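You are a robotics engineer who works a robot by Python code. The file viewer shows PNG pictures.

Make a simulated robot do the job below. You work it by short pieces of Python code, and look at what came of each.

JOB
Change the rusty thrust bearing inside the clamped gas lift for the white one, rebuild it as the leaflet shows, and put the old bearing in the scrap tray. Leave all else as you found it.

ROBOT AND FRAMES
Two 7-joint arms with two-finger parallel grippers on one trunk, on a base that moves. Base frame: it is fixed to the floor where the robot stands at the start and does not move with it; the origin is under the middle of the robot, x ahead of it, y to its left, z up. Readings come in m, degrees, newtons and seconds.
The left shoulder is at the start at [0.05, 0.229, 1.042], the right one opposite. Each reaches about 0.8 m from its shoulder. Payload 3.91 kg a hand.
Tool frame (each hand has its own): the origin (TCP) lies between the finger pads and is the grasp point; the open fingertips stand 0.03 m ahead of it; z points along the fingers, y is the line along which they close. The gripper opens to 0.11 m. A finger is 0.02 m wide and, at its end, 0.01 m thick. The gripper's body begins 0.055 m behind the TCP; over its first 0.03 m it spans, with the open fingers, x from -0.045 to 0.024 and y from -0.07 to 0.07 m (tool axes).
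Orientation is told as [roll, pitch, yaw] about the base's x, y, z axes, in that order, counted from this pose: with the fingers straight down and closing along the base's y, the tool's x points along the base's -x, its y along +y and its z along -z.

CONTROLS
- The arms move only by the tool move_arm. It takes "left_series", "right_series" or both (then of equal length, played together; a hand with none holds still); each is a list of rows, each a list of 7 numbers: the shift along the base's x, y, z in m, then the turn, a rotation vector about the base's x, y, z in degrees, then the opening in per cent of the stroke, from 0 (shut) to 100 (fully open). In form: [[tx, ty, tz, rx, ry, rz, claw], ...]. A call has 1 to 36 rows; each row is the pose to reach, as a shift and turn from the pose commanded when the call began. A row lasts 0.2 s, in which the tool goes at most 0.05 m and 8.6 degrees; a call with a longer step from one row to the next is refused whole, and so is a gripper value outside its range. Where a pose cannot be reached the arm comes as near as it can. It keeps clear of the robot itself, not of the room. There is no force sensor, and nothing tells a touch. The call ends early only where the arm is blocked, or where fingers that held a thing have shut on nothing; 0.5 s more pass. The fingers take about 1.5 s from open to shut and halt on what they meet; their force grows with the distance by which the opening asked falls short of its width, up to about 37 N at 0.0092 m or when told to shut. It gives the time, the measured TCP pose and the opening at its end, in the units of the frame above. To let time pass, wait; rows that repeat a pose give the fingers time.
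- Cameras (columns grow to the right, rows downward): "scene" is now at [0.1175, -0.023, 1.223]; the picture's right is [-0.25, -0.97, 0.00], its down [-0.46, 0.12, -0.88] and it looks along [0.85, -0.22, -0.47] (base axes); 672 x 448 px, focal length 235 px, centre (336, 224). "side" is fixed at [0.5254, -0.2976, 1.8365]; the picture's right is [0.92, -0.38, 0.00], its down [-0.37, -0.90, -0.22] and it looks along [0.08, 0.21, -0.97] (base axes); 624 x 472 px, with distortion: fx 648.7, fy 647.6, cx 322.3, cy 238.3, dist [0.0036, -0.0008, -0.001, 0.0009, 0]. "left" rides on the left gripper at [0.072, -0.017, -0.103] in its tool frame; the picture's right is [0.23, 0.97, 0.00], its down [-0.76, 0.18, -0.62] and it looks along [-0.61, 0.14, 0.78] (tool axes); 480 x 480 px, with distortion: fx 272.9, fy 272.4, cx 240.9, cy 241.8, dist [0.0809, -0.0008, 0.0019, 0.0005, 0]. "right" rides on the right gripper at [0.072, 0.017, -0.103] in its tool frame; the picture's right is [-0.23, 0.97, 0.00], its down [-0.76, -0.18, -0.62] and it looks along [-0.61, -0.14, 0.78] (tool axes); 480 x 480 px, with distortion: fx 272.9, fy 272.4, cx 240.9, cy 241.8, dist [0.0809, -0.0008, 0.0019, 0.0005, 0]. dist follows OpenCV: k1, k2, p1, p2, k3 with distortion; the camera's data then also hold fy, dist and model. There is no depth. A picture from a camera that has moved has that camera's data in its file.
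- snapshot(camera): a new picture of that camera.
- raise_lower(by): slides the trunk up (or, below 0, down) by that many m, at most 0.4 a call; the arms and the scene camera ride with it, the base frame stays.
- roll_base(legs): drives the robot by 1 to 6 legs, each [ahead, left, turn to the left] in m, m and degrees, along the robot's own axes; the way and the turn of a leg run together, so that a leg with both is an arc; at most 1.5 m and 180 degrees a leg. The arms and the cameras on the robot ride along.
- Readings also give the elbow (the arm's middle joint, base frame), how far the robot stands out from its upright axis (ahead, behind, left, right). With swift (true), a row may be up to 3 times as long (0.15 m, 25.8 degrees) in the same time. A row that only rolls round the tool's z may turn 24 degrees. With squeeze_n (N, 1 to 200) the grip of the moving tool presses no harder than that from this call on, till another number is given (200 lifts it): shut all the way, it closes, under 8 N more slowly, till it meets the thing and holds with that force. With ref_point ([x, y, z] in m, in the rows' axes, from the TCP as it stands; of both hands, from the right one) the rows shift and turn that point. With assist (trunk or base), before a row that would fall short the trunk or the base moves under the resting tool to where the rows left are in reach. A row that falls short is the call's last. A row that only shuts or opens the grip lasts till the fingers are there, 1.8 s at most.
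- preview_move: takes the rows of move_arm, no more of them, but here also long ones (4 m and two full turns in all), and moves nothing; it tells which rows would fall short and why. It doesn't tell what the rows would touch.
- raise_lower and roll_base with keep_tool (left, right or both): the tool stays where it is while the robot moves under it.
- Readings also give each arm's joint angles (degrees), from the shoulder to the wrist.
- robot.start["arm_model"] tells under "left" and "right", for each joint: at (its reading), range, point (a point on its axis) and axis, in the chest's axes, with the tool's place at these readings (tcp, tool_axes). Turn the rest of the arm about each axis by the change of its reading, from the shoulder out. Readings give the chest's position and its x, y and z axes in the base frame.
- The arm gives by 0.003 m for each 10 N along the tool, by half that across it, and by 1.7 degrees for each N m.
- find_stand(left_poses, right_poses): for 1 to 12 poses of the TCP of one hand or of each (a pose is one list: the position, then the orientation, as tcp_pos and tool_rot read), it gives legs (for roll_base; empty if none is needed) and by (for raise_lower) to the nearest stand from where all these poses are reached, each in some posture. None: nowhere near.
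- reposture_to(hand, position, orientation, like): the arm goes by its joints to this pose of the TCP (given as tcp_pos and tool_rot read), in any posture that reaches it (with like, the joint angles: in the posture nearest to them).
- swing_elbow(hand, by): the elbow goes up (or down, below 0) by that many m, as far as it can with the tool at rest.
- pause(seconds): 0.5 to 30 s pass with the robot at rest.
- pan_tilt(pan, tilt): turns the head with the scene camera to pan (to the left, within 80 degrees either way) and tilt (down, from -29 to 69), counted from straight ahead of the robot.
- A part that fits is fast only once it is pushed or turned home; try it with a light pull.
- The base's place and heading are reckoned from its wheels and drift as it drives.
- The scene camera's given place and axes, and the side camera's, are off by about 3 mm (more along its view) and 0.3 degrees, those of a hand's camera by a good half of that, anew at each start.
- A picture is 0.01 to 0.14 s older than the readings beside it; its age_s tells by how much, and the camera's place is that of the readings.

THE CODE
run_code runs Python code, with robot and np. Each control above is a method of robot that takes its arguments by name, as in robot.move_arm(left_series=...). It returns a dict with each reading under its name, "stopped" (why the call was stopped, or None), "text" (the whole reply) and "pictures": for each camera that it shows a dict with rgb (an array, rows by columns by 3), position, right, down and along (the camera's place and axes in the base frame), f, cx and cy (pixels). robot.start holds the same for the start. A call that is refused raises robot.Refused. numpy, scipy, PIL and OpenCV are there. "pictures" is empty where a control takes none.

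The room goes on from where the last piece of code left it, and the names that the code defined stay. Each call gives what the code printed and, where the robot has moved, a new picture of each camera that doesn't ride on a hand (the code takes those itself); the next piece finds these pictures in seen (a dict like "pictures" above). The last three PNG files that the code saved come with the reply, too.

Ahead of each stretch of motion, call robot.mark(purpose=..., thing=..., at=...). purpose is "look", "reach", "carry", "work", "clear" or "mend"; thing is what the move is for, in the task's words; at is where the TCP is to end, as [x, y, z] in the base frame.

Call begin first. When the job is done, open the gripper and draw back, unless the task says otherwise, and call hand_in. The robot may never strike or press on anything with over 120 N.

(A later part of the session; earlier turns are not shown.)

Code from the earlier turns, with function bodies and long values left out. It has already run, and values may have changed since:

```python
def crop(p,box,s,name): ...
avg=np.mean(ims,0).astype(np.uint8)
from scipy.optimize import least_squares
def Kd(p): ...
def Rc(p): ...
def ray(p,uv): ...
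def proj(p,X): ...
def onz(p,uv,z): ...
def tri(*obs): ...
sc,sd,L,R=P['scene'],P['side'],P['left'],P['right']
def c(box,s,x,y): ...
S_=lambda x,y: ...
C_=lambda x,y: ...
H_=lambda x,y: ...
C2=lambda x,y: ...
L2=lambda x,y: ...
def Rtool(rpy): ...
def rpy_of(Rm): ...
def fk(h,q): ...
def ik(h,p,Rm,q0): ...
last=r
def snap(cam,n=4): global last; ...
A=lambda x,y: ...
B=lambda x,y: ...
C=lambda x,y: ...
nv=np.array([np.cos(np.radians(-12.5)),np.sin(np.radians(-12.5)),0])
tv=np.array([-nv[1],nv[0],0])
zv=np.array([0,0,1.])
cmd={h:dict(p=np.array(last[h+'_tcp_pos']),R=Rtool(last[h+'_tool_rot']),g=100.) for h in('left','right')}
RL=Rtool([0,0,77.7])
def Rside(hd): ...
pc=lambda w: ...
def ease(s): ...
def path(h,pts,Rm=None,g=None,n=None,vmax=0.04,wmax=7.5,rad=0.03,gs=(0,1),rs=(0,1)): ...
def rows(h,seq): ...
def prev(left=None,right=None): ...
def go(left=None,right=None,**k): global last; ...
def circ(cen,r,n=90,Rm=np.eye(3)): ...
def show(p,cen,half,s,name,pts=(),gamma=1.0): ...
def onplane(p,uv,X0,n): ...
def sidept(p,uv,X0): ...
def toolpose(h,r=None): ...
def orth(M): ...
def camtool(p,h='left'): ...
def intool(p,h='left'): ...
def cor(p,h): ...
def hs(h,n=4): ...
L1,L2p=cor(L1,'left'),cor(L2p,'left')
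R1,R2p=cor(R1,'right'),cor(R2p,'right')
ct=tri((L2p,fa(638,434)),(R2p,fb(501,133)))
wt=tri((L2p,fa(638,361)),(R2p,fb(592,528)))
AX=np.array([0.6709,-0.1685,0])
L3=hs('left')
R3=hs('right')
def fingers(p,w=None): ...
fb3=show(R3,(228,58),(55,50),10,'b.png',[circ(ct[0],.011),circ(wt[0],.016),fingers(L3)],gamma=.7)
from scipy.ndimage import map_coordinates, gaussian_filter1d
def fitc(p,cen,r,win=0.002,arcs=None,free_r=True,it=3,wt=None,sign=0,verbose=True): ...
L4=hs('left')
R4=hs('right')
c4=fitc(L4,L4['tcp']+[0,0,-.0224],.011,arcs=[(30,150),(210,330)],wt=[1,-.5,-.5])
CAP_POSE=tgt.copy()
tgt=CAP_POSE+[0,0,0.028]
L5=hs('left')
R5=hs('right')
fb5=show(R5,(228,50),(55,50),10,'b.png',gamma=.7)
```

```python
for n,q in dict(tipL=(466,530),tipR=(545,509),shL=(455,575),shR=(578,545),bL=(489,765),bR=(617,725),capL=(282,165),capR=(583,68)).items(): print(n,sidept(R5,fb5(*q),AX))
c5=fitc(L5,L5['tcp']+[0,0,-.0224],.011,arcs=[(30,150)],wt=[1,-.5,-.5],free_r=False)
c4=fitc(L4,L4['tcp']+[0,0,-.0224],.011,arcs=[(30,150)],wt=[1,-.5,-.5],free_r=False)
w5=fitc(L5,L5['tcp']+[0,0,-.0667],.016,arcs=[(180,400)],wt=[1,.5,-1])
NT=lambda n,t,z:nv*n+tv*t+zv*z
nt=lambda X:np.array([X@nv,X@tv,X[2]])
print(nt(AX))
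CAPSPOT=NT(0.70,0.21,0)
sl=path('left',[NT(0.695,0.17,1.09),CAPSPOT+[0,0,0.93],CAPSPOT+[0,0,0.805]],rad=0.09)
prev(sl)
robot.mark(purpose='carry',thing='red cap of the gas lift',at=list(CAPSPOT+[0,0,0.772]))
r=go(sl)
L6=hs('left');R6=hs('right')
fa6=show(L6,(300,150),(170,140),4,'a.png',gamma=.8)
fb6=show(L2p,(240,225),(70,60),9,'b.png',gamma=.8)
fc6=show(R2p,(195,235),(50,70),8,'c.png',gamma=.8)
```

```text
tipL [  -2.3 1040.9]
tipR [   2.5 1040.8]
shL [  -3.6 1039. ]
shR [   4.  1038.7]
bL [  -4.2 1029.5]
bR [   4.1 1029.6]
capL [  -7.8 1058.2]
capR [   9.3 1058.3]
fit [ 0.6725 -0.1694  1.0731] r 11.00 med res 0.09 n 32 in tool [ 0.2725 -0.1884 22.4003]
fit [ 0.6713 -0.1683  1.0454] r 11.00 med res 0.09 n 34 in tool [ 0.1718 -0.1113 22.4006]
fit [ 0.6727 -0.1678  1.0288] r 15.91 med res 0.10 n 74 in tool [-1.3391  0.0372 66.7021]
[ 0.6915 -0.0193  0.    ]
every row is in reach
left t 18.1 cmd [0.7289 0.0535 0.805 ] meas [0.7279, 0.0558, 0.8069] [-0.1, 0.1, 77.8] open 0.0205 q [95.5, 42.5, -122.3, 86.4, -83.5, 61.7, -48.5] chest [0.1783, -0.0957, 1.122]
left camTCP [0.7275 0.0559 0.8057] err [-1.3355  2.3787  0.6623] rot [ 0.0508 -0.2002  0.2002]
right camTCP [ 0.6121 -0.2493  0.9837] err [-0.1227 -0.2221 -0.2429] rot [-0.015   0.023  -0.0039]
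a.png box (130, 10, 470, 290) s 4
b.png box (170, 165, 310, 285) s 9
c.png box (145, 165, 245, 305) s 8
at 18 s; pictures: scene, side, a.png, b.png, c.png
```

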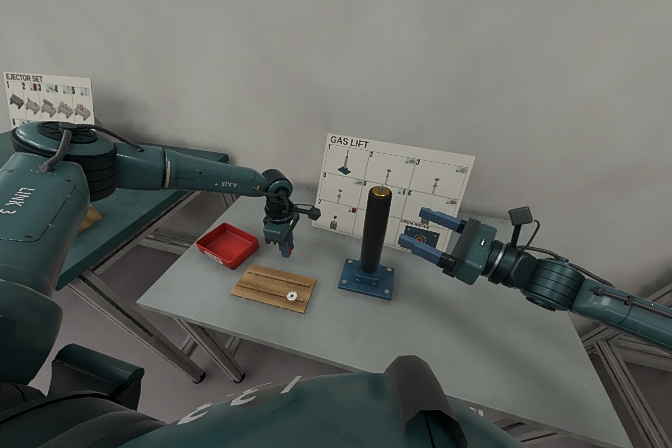

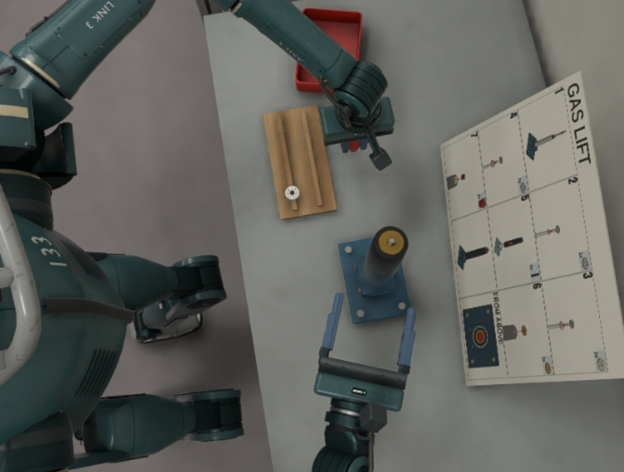

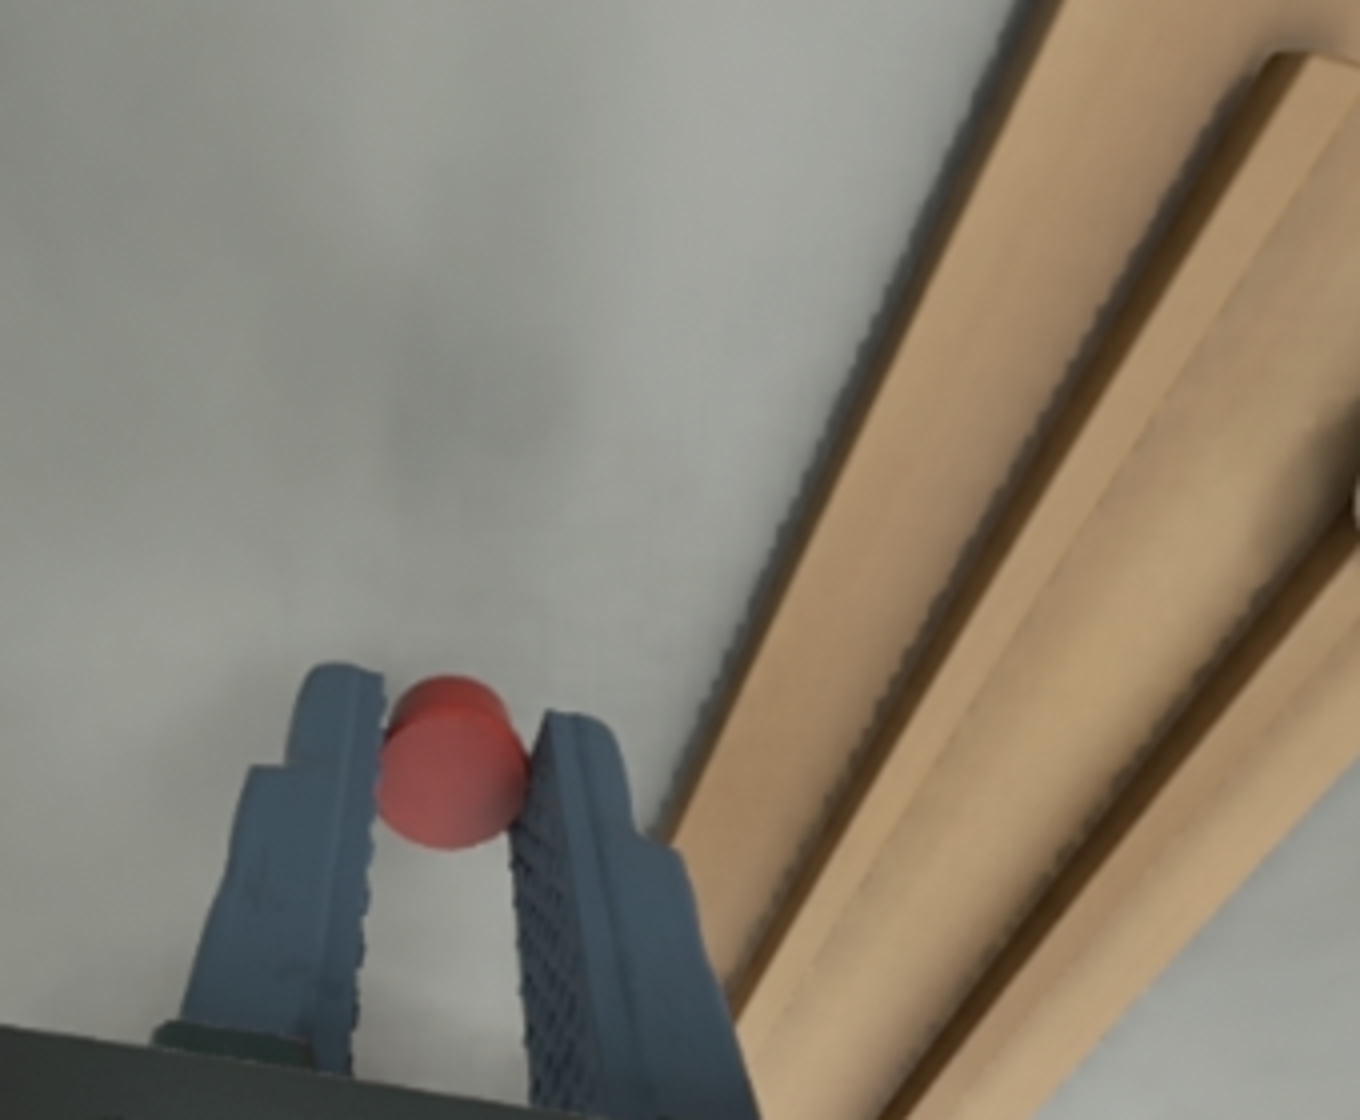

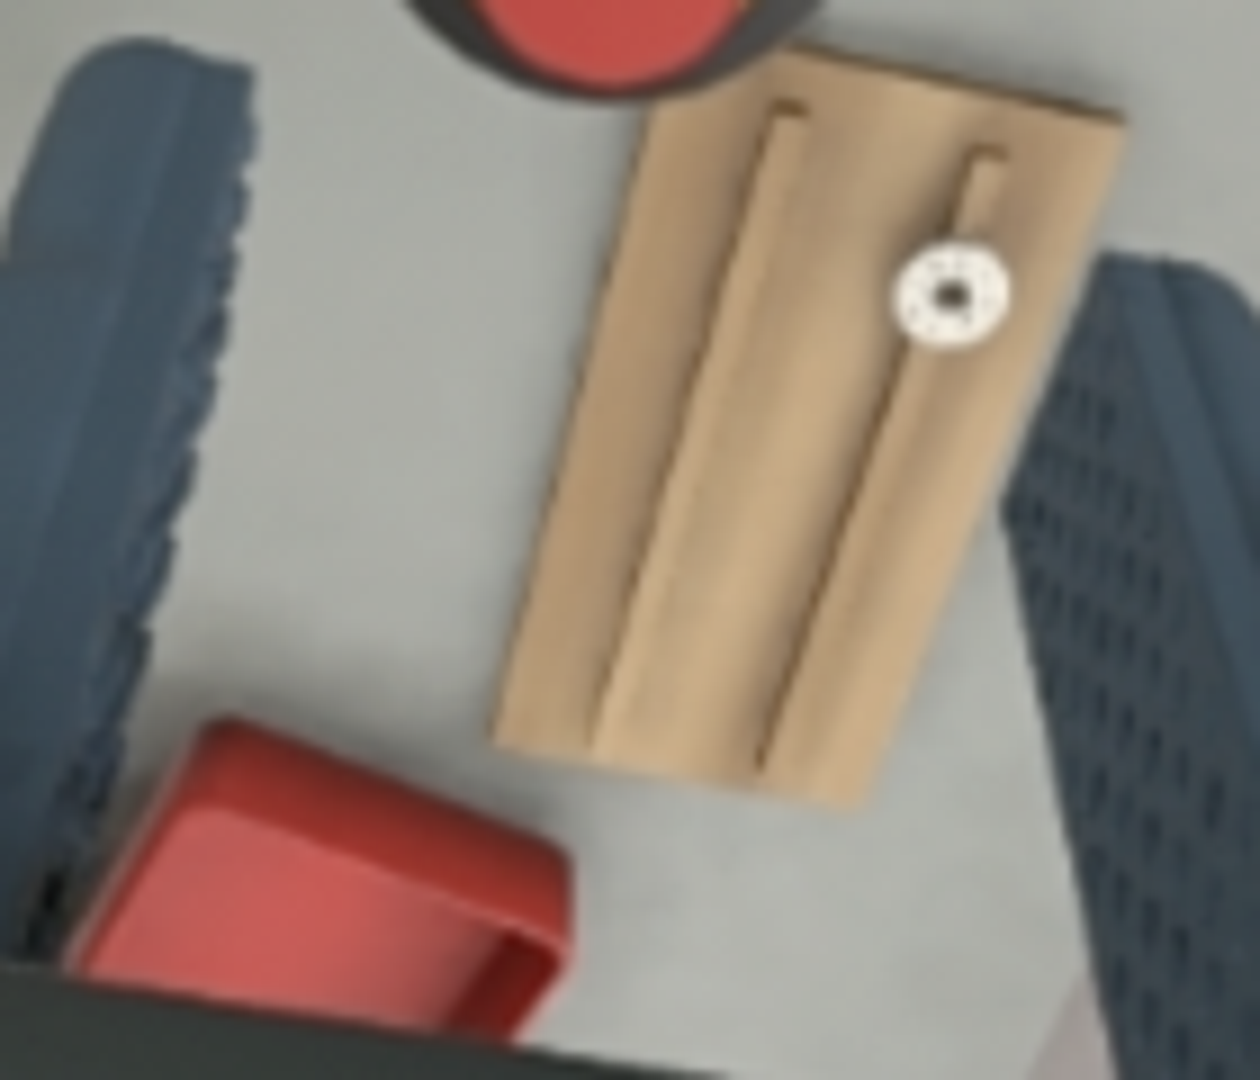

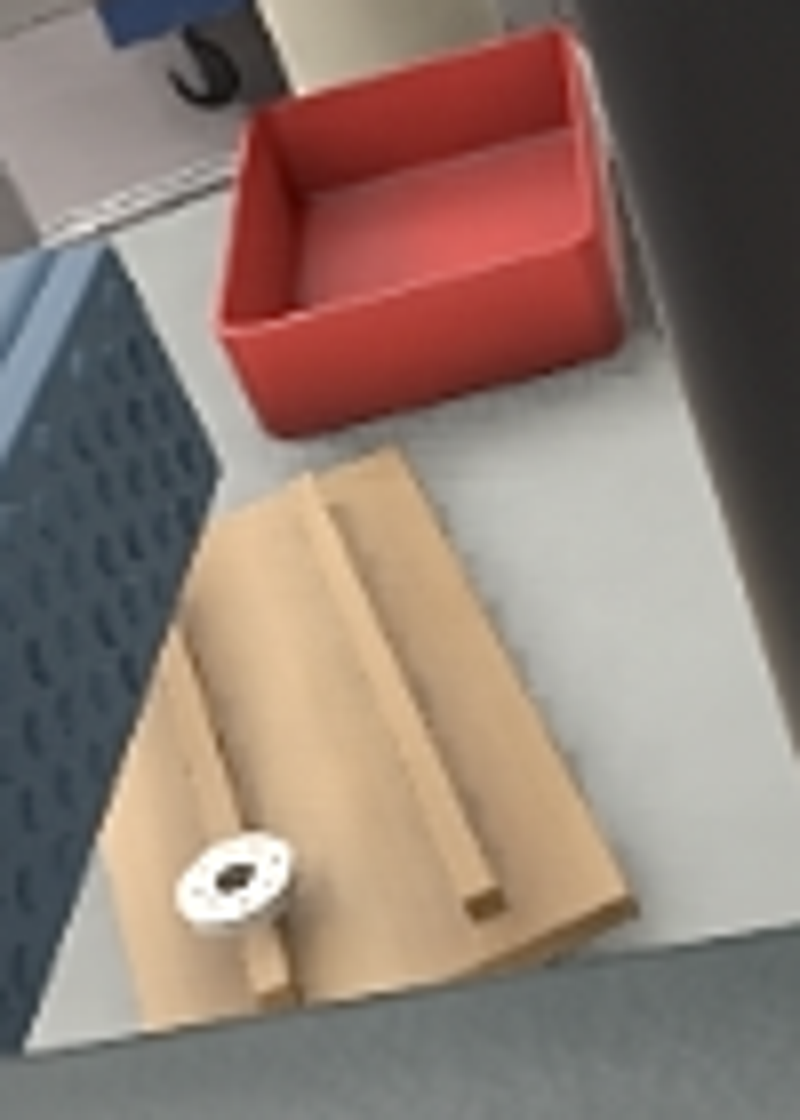

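```python
a=tri((L6,fa6(1310,55)),(L2p,fb6(770,115)),(R2p,fc6(499,886)));print(nt(a[0]),a[1])
a2=tri((L6,fa6(1310,55)),(R2p,fc6(499,886)));print(nt(a2[0]),a2[1])
a2=tri((L6,fa6(1310,55)),(L2p,fb6(770,115)));print(nt(a2[0]),a2[1])
a2=tri((L6,fa6(1338,62)),(L1,A(785,109)));print(nt(a2[0]),a2[1])
b=tri((L6,fa6(1272,54)),(L2p,fb6(773,99)),(R2p,fc6(505,908)));print(nt(b[0]),b[1])
zb=b[0][2]
e=onz(R2p,fc6(633,889),zb);print(nt(e),nt(onplane(R2p,fc6(640,911),e,tv)))
print(nt(onplane(R2p,fc6(505,908),a[0],tv)),nt(onplane(R2p,fc6(499,886),a[0],tv)))
for q in[(1063,0),(675,840)]:print('edge',nt(onz(L6,fa6(*q),zb)))
for q in[(1310,55),(738,1020),(1355,85),(815,965),(1358,548),(905,1118),(1358,622),(965,1118)]:print('rail',nt(onz(L6,fa6(*q),a[0][2])))
```

```text
[0.6289 0.1218 0.7574] [array([ 1. , -3.6]), array([-0.8,  0.5]), array([-0.8,  0.6])]
[0.6297 0.1226 0.7578] [array([-1.6, -1.7]), array([-0.6, -0.1])]
[0.6269 0.1223 0.754 ] [array([-0.5, -0.9]), array([0.1, 0.2])]
[0.622  0.1231 0.7524] [array([-0.7,  2.7]), array([-0.4,  0.1])]
[0.6284 0.1217 0.7507] [array([ 2.3, -3.4]), array([-1. ,  0.7]), array([-0.6,  0.8])]
[0.6545 0.1121 0.7507] [0.6543 0.1121 0.7443]
[0.6298 0.1218 0.7516] [0.6305 0.1218 0.7577]
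edge [0.6528 0.1232 0.7507]
edge [0.6527 0.2333 0.7507]
rail [0.6284 0.1229 0.7574]
rail [0.629  0.2653 0.7574]
rail [0.6222 0.1241 0.7574]
rail [0.621  0.2492 0.7574]
rail [0.5853 0.1647 0.7574]
rail [0.5861 0.2826 0.7574]
rail [0.5777 0.1734 0.7574]
rail [0.5748 0.2796 0.7574]
at 18 s; pictures: none, as the robot has not moved
```

```python
def edge_n(p,n0,z,t0,t1,win=0.003,sign=0):
    im=p['rgb'].astype(float);out=[]
    for t in np.linspace(t0,t1,25):
        ns=n0+np.linspace(-win,win,61);uv=proj(p,[NT(n,t,z) for n in ns])
        v=np.stack([map_coordinates(im[...,j],[uv[:,1],uv[:,0]],order=1) for j in range(3)],1)
        g=gaussian_filter1d(v,2.5,axis=0,order=1,mode='nearest');g=np.linalg.norm(g,axis=1) if sign==0 else sign*g.sum(1)
        out.append((t,ns[g.argmax()]))
    out=np.array(out);k=np.polyfit(out[:,0]-0.22,out[:,1],1);return k[1],np.degrees(k[0]),np.std(out[:,1]-np.polyval(k,out[:,0]-.22))
for zr in(0.752,0.754,0.756):
    zb=zr-.006
    e=[edge_n(L6,nt(onz(L6,fa6(*q),z))[0],z,t0,t1) for q,z,t0,t1 in[((870,420),zb,.13,.23),((1024,538),zr,.13,.25),((1130,833),zr,.18,.27),((1210,941),zb,.22,.28)]]
    e=np.array(e);print(zr,e.T,'width',e[0,0]-e[3,0],'spacing',e[1,0]-e[2,0])
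zr=.754;zb=.748
for p_ in (L1,L2p):
    e=np.array([edge_n(p_,n0,z,t0,t1,win=.005) for n0,z,t0,t1 in[(.652,zb,.15,.3),(.551,zb,.2,.3)]]);print(e.T,e[0,0]-e[1,0])
sd2=dict(sd);sd2['rgb']=avg
e=np.array([edge_n(sd2,n0,z,t0,t1,win=.006) for n0,z,t0,t1 in[(.652,.745,.15,.3),(.553,.745,.15,.3)]]);print(e.T,e[0,0]-e[1,0])
```

```text
0.752 [[ 0.6511  0.6258  0.581   0.5499]
 [ 0.129   0.2468  0.2163 -0.074 ]
 [ 0.0001  0.0001  0.0001  0.0001]] width 0.10118415539189218 spacing 0.04484065455091857
0.754 [[ 0.652   0.627   0.5827  0.5519]
 [ 0.1862  0.2733  0.2304 -0.0335]
 [ 0.0001  0.0001  0.0001  0.0001]] width 0.10003442992052614 spacing 0.044299980538245354
0.756 [[ 0.6528  0.6281  0.5844  0.554 ]
 [ 0.2126  0.1966  0.2574 -0.0864]
 [ 0.0001  0.0001  0.0001  0.0001]] width 0.09874636598762188 spacing 0.04367443473070087
[[0.6486 0.5491]
 [0.1093 0.1569]
 [0.0008 0.0004]] 0.09953261538461522
[[0.6505 0.5502]
 [0.0881 1.9586]
 [0.0008 0.0013]] 0.10038451282051275
[[ 0.6524  0.5533]
 [-0.275  -0.0874]
 [ 0.0004  0.0004]] 0.09916036923076932
at 18 s; pictures: none, as the robot has not moved
```

```python
CAP_PUT=CAPSPOT+[0,0,0.7783]
r=go(path('left',[CAP_PUT],n=4))
L7=hs('left');R7=hs('right')
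c7=fitc(L7,L7['tcp']+[0,0,-.0224],.011,arcs=[(30,150)],wt=[1,-.5,-.5],free_r=False)
show(L7,(240,185),(70,60),7,'a.png',gamma=.7)
show(seen['scene'] if False else snap('scene'),CAPSPOT+[0,0,.75],(30,30),12,'b.png')
for zr in(0.753,0.755):
    zb=zr-.006
    e=np.array([edge_n(L7,n0,z,t0,t1) for n0,z,t0,t1 in[(.652,zb,.14,.21),(.627,zr,.14,.23),(.583,zr,.2,.25),(.552,zb,.24,.27)]]);print(zr,e.T,'width',e[0,0]-e[3,0],'spacing',e[1,0]-e[2,0])
```

```text
left t 19.2 cmd [0.7289 0.0535 0.7783] meas [0.7291, 0.0543, 0.78] [-0.2, 0.1, 77.8] open 0.0205 q [92.2, 41.1, -122.5, 83.8, -84.5, 59.2, -48.8] chest [0.1783, -0.0957, 1.122]
left camTCP [0.7284 0.0555 0.7804] err [-0.4926  2.0119  2.1149] rot [ 0.0141 -0.1935  0.2353]
right camTCP [ 0.6122 -0.2492  0.9839] err [-0.0267 -0.1235 -0.0472] rot [-0.0228  0.0123  0.0068]
fit [0.7285 0.0554 0.758 ] r 11.00 med res 0.07 n 38 in tool [ 0.0671 -0.1176 22.4004]
a.png box (170, 125, 310, 245) s 7
b.png box (260, 227, 320, 287) s 12
0.753 [[0.6511 0.6255 0.5807 0.551 ]
 [0.1572 0.1845 0.1164 0.2926]
 [0.     0.0001 0.0001 0.0001]] width 0.10002219780219812 spacing 0.04486687179487203
0.755 [[0.652  0.6269 0.5827 0.5534]
 [0.0861 0.1951 0.3131 0.3984]
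 [0.     0.     0.0001 0.0001]] width 0.09853103296703325 spacing 0.04418250256410294
at 19 s; pictures: scene, side, a.png, b.png
```

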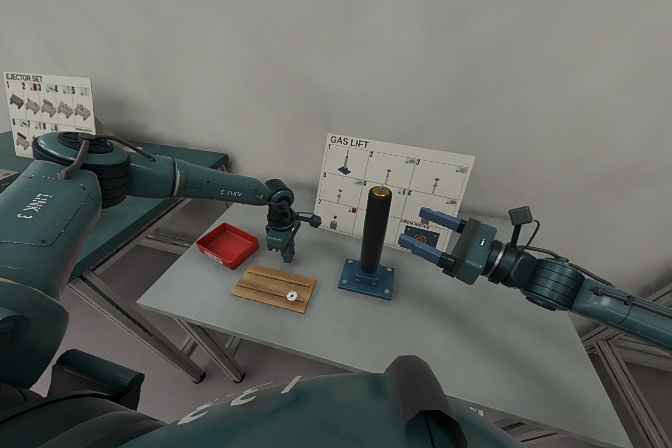

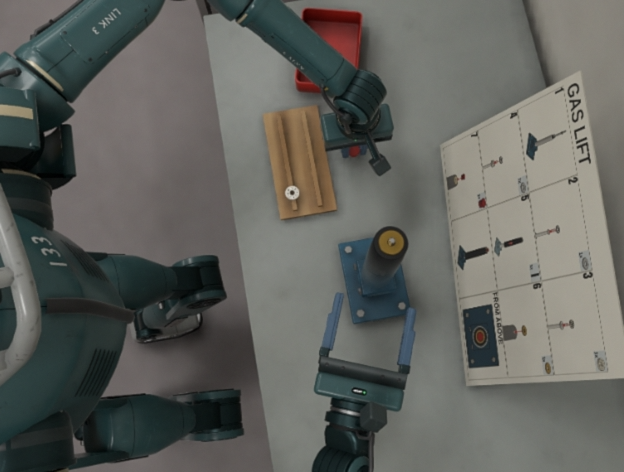

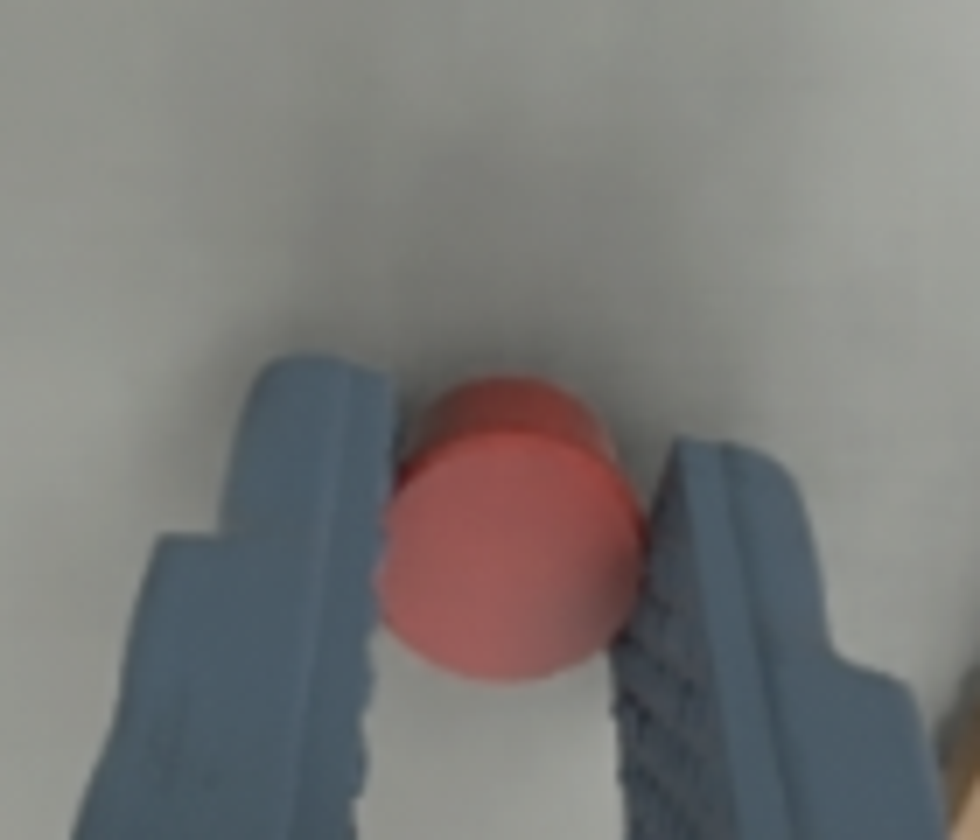

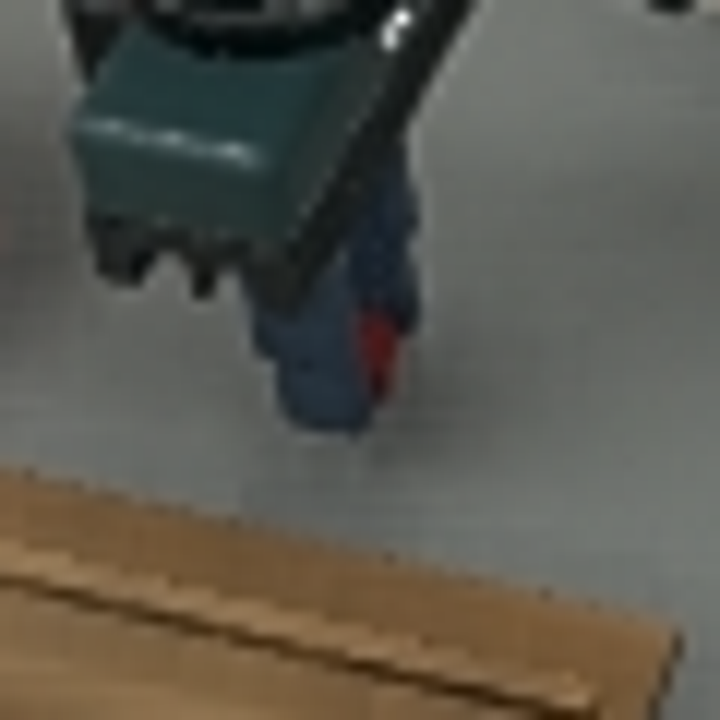

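```python
CAP_PUT=CAPSPOT+[0,0,0.7773]
r=go([(CAP_PUT,RL,0.),(CAP_PUT,RL,pc(0.034))])
L8=hs('left')
c8=fitc(L8,L8['tcp']+[0,0,-.0224],.011,arcs=[(30,150)],wt=[1,-.5,-.5],free_r=False)
c8=fitc(L8,L8['tcp']+[0,0,-.0224],.011,arcs=[(-20,200)],wt=[1,-.5,-.5])
show(L8,(240,185),(70,60),7,'a.png',gamma=.7)
for zr in(0.753,0.755):
    zb=zr-.006
    e=np.array([edge_n(L8,n0,z,t0,t1) for n0,z,t0,t1 in[(.652,zb,.14,.21),(.627,zr,.14,.23),(.583,zr,.2,.25),(.552,zb,.24,.27)]]);print(zr,e.T,'width',e[0,0]-e[3,0],'spacing',e[1,0]-e[2,0])
```

```text
left t 19.9 cmd [0.7289 0.0535 0.7773] meas [0.7295, 0.0532, 0.7789] [-0.2, 0.1, 77.8] open 0.0344 q [91.9, 40.9, -122.5, 83.6, -84.6, 59.1, -48.8] chest [0.1783, -0.0957, 1.122]
left camTCP [0.7288 0.0531 0.779 ] err [-0.0391 -0.4028  1.7048] rot [ 0.0057 -0.1432  0.201 ]
fit [0.7289 0.0524 0.7566] r 11.00 med res 0.05 n 38 in tool [ 0.7037 -0.2163 22.4002]
fit [0.7289 0.0528 0.7566] r 10.67 med res 0.05 n 75 in tool [ 0.344 -0.064 22.4  ]
a.png box (170, 125, 310, 245) s 7
0.753 [[0.6516 0.6259 0.5809 0.551 ]
 [0.21   0.2339 0.2898 0.7863]
 [0.     0.0001 0.0001 0.0002]] width 0.10056927472527477 spacing 0.04501616410256426
0.755 [[0.6525 0.6274 0.583  0.5537]
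 [0.1995 0.2445 0.3258 0.4407]
 [0.     0.0001 0.     0.0002]] width 0.09888589010988968 spacing 0.04435376410256431
at 20 s; pictures: scene, side, a.png
```

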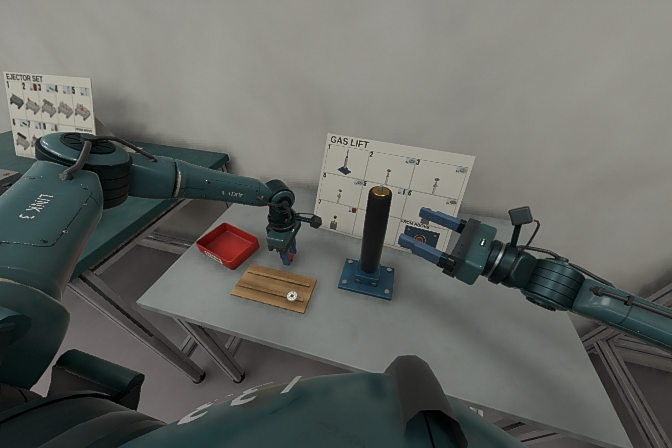

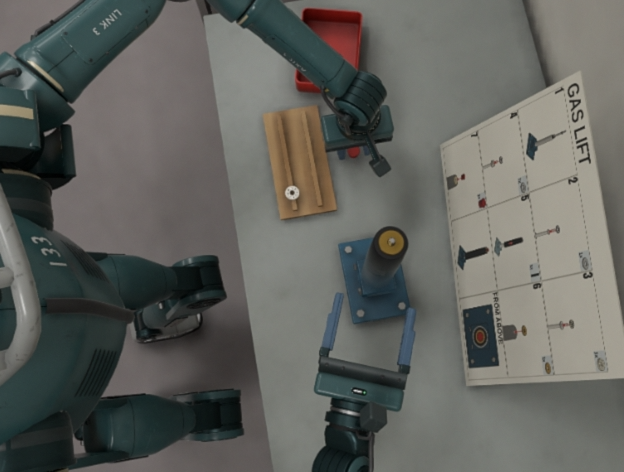

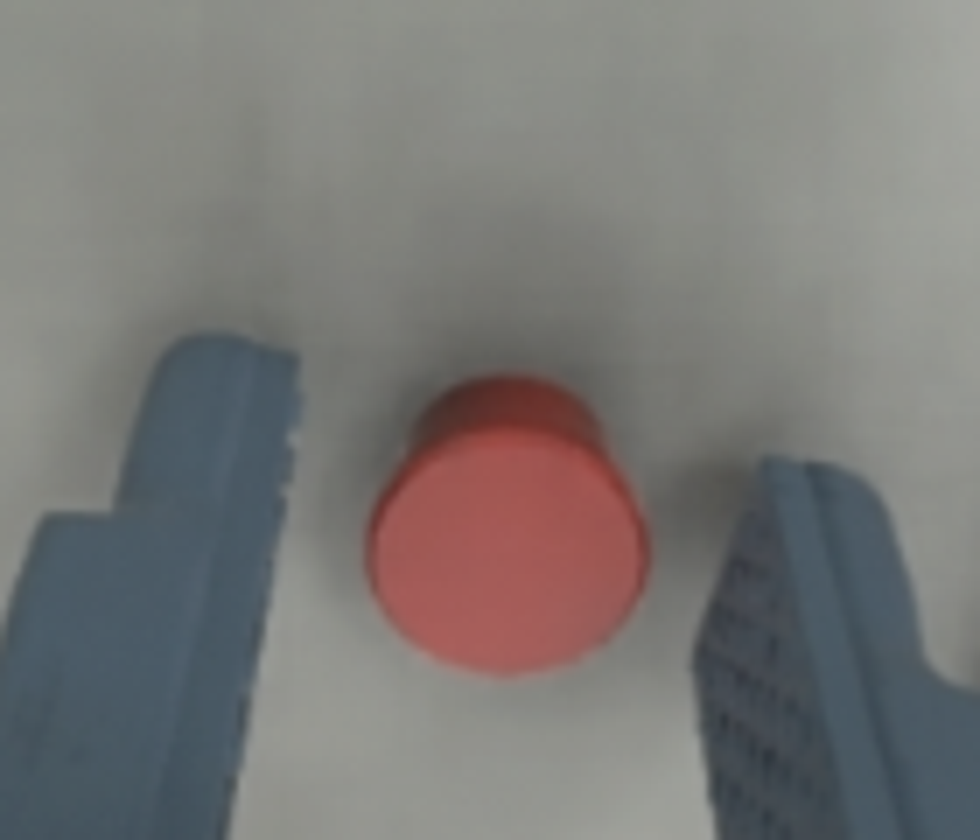

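```python
AXC=CAP_POSE*[1,1,0]
sl=path('left',[CAPSPOT+[0,0,0.93],NT(0.695,0.17,1.105),AXC+[0,0,1.105],AXC+[0,0,1.061]],g=pc(0.039),rad=0.07,gs=(.2,.6))
print(len(sl),[ (nt(s[0])).round(3) for s in sl[-7:]])
robot.mark(purpose='reach',thing='brass washer of the gas lift',at=list(AXC+[0,0,1.057]))
r=go(sl)
L9=hs('left');R9=hs('right')
w9=fitc(L9,L9['tcp']+[0,0,-.0327],.016,arcs=[(0,360)],wt=[1,.5,-1])
fa9=show(L9,(240,185),(70,60),7,'a.png',[circ(w9[0],w9[1]),fingers(L9)],gamma=.7)
fb9=show(R9,(230,70),(55,40),11,'b.png',[fingers(L9)],gamma=.7)
```

```text
18 [array([0.694, 0.098, 1.105]), array([0.694, 0.058, 1.105]), array([0.693, 0.02 , 1.104]), array([ 0.693, -0.009,  1.096]), array([ 0.693, -0.019,  1.079]), array([ 0.693, -0.019,  1.065]), array([ 0.693, -0.019,  1.061])]
left t 23.9 cmd [ 0.672  -0.1686  1.061 ] meas [0.6719, -0.168, 1.0604] [-0.3, 0.1, 77.8] open 0.0374 q [117.3, 13.6, -106.9, 76.9, -62.2, 86.9, -31.0] chest [0.1782, -0.0954, 1.1206]
left camTCP [ 0.6713 -0.1679  1.0611] err [-0.7121  0.735   0.1498] rot [-0.1127 -0.3598  0.2226]
right camTCP [ 0.6121 -0.2492  0.9839] err [-0.1128 -0.1257 -0.0414] rot [-0.0192  0.0125 -0.0018]
fit [ 0.6718 -0.1679  1.0284] r 15.86 med res 0.06 n 120 in tool [-0.1751 -0.3019 32.7026]
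a.png box (170, 125, 310, 245) s 7
b.png box (175, 30, 285, 110) s 11
at 24 s; pictures: scene, side, a.png, b.png
```

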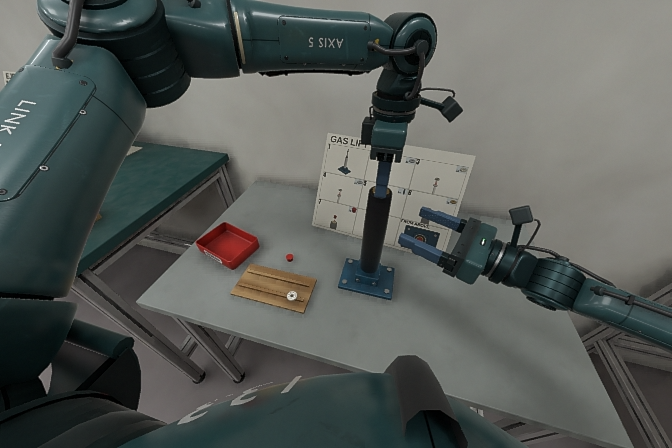

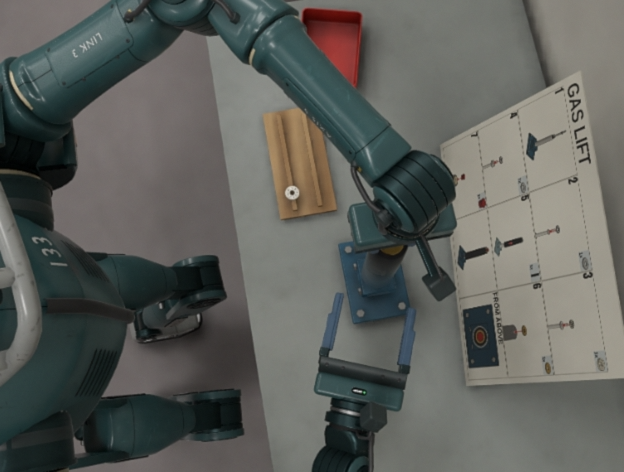

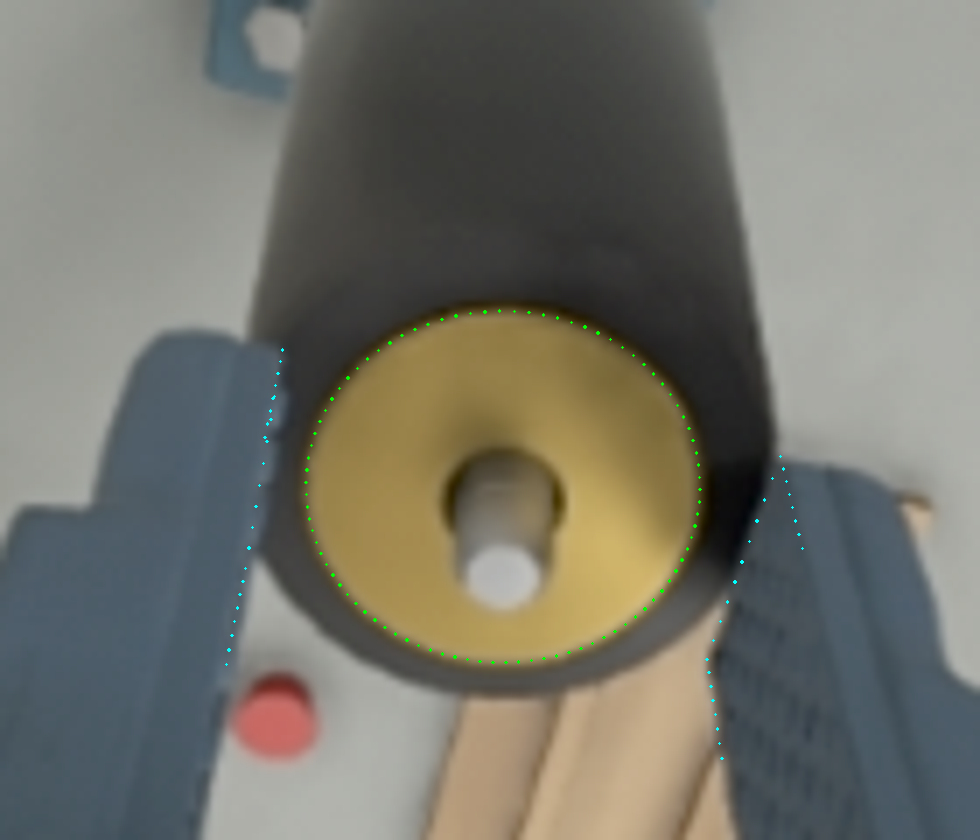

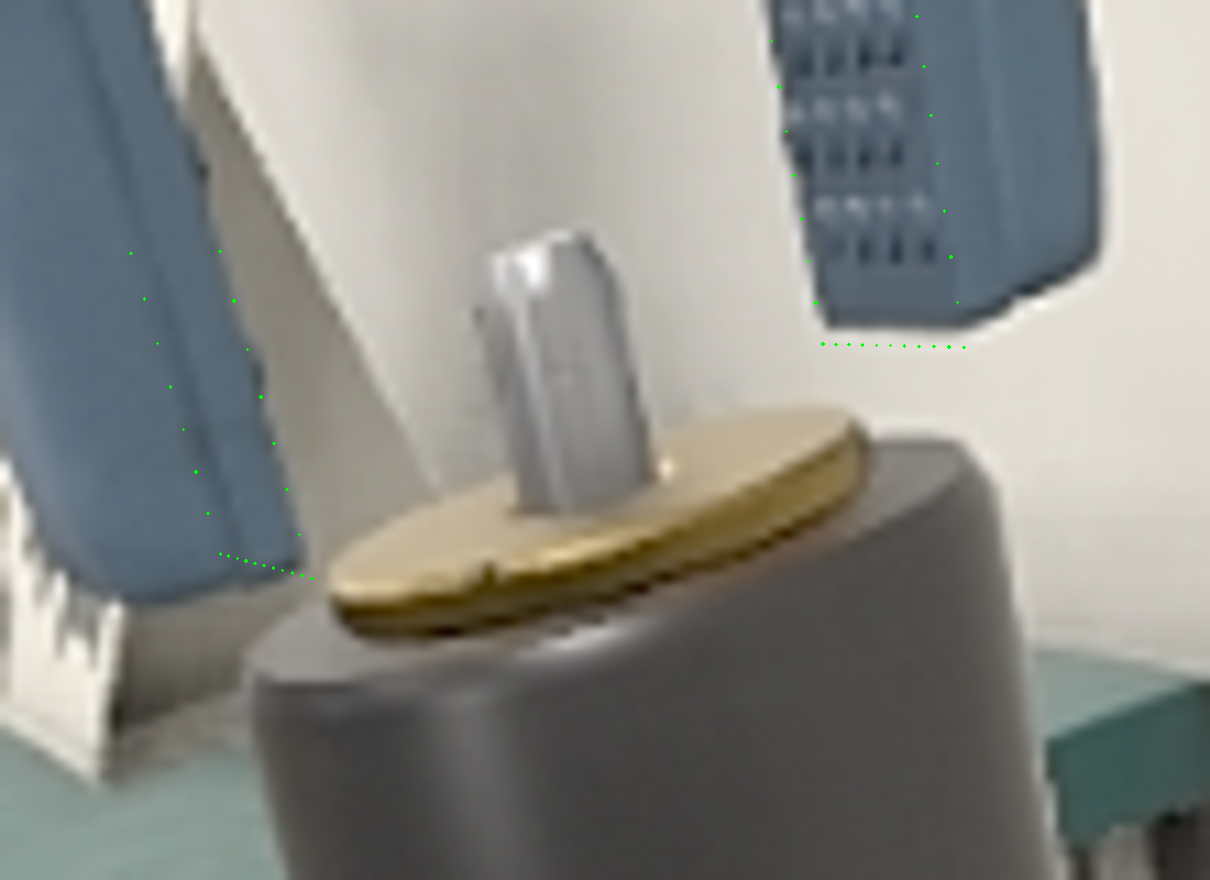

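```python
BR_POSE=AXC+[0.0002,0,1.0565]
r=go([(AXC+[0.0001,0,1.058],RL,pc(.039)),(BR_POSE,RL,pc(.039)),(BR_POSE,RL,0.)],squeeze_n=20)
L10=hs('left');R10=hs('right')
w10=fitc(L10,L10['tcp']+[0,0,-.0282],.016,arcs=[(30,150),(210,340)],wt=[1,.5,-1])
show(L10,(240,185),(70,60),7,'a.png',[circ(w10[0],w10[1]),fingers(L10)],gamma=.7)
show(R10,(230,70),(55,40),11,'b.png',gamma=.7)
```

```text
left t 25.6 cmd [ 0.6722 -0.1686  1.0565] meas [0.672, -0.1679, 1.0564] [-0.3, 0.1, 77.8] open 0.031 q [117.7, 13.5, -108.3, 77.3, -61.6, 85.7, -31.2] chest [0.178, -0.0954, 1.122]
left camTCP [ 0.6721 -0.1681  1.0573] err [-0.1109  0.5572  0.765 ] rot [-0.1012 -0.351   0.1317]
right camTCP [ 0.6121 -0.2493  0.9839] err [-0.1091 -0.2284 -0.0424] rot [-0.0199  0.0125 -0.0041]
fit [ 0.6723 -0.1679  1.0291] r 15.96 med res 0.05 n 80 in tool [-0.2591 -0.0009 28.2005]
a.png box (170, 125, 310, 245) s 7
b.png box (175, 30, 285, 110) s 11
at 26 s; pictures: scene, side, a.png, b.png
```

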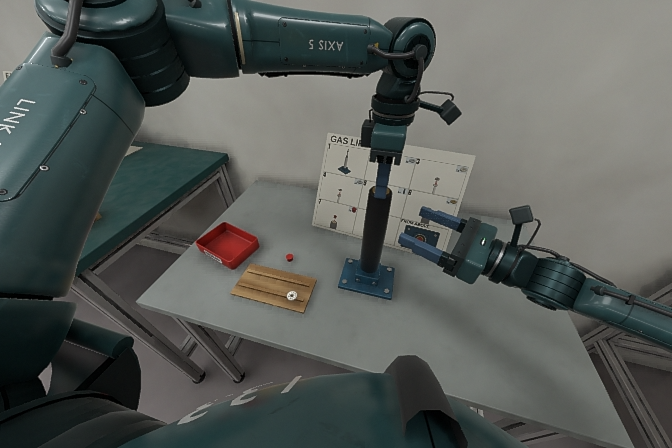

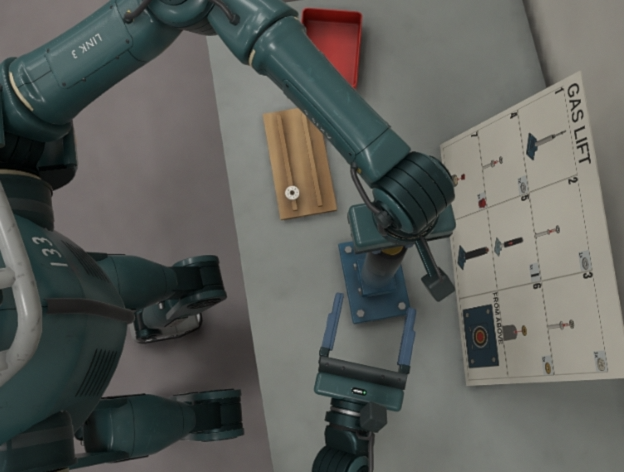

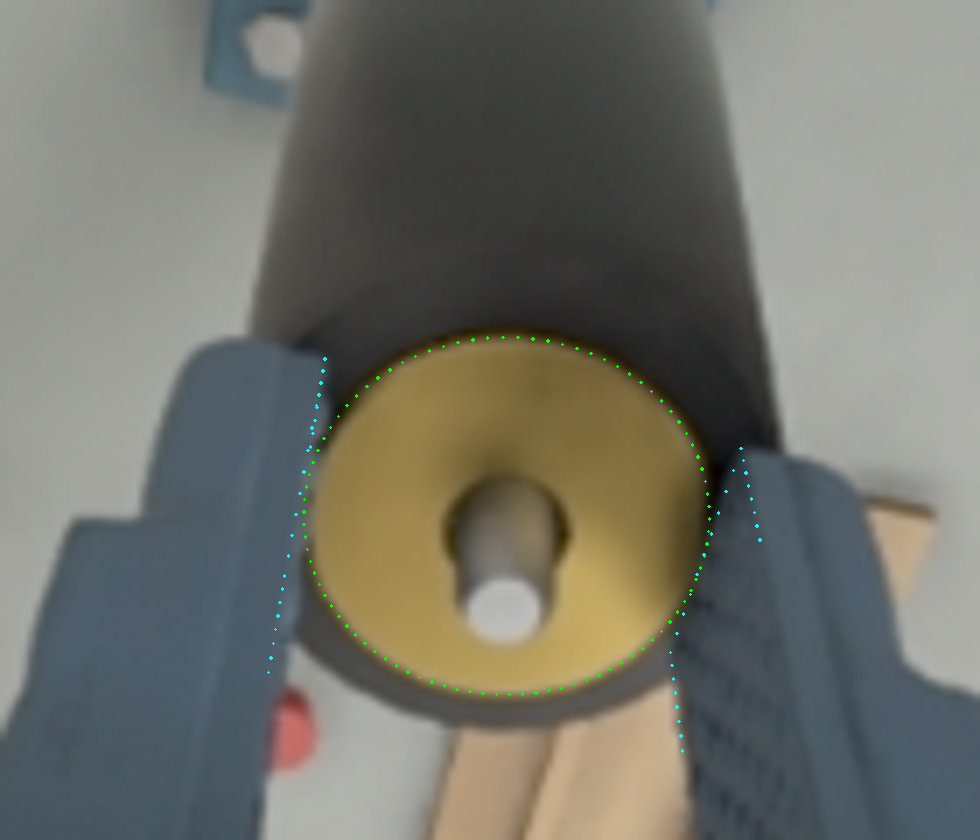

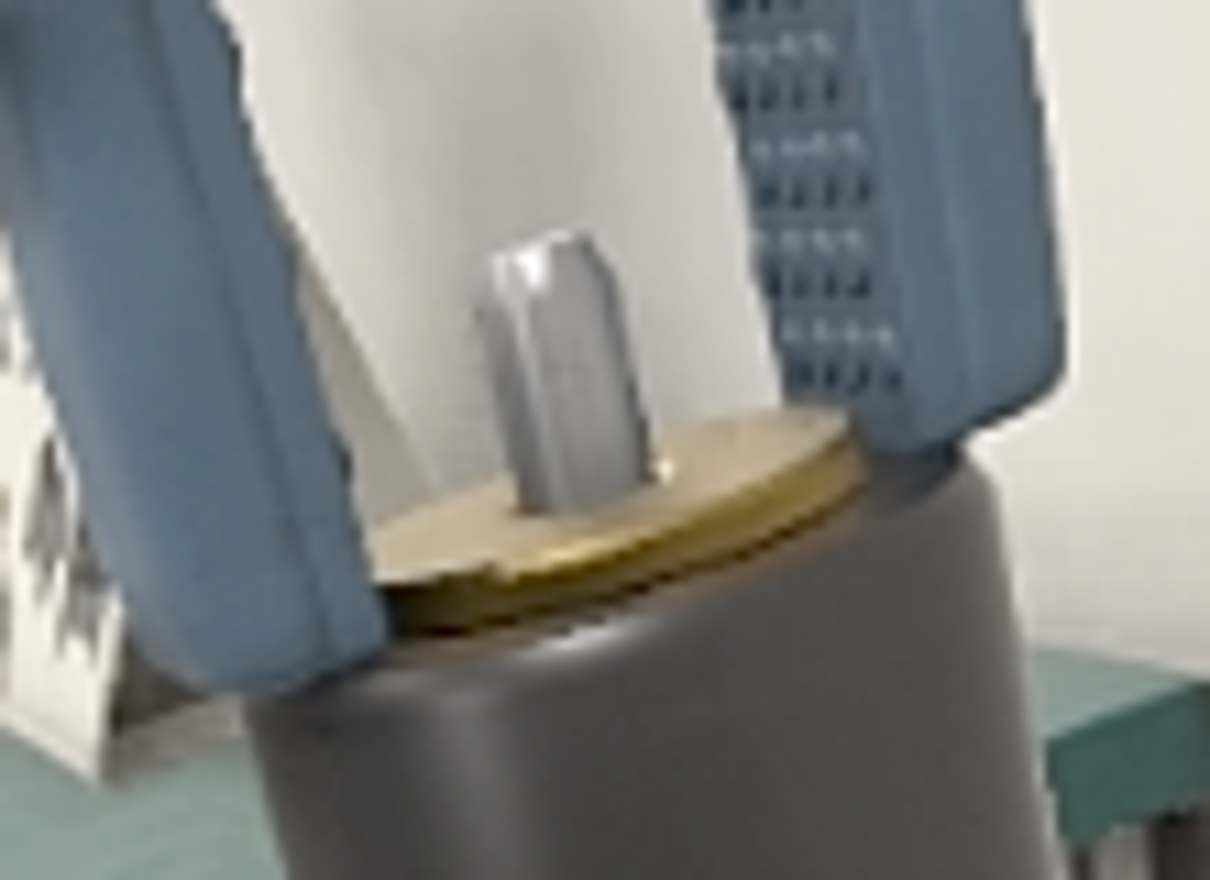

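```python
BRSPOT=NT(0.6232,0.255,0)
robot.mark(purpose='carry',thing='brass washer of the gas lift',at=list(BRSPOT+[0,0,0.783]))
r=go(path('left',[BR_POSE+[0,0,0.025]],n=5))
L11=hs('left');R11=hs('right')
w11=fitc(L11,L11['tcp']+[0,0,-.0282],.016,arcs=[(50,150),(210,340)],wt=[1,.5,-1])
show(L11,(240,185),(70,60),7,'a.png',[circ(w11[0],w11[1]),fingers(L11)],gamma=.7)
show(R11,(230,55),(55,50),10,'b.png',gamma=.7)
```

```text
left t 26.9 cmd [ 0.6722 -0.1686  1.0815] meas [0.6717, -0.1692, 1.0821] [-0.4, 0.1, 77.9] open 0.031 q [119.4, 12.8, -106.8, 74.7, -60.2, 88.9, -32.2] chest [0.178, -0.0955, 1.122]
left camTCP [ 0.6715 -0.1685  1.0825] err [-0.6806  0.1431  1.028 ] rot [-0.0524 -0.2923  0.2586]
right camTCP [ 0.6122 -0.2493  0.9838] err [-0.019  -0.2205 -0.1384] rot [-0.0155  0.0165 -0.0012]
fit [ 0.6718 -0.1688  1.0543] r 16.05 med res 0.09 n 73 in tool [ 0.2872 -0.1864 28.2013]
a.png box (170, 125, 310, 245) s 7
b.png box (175, 5, 285, 105) s 10
at 27 s; pictures: scene, side, a.png, b.png
```

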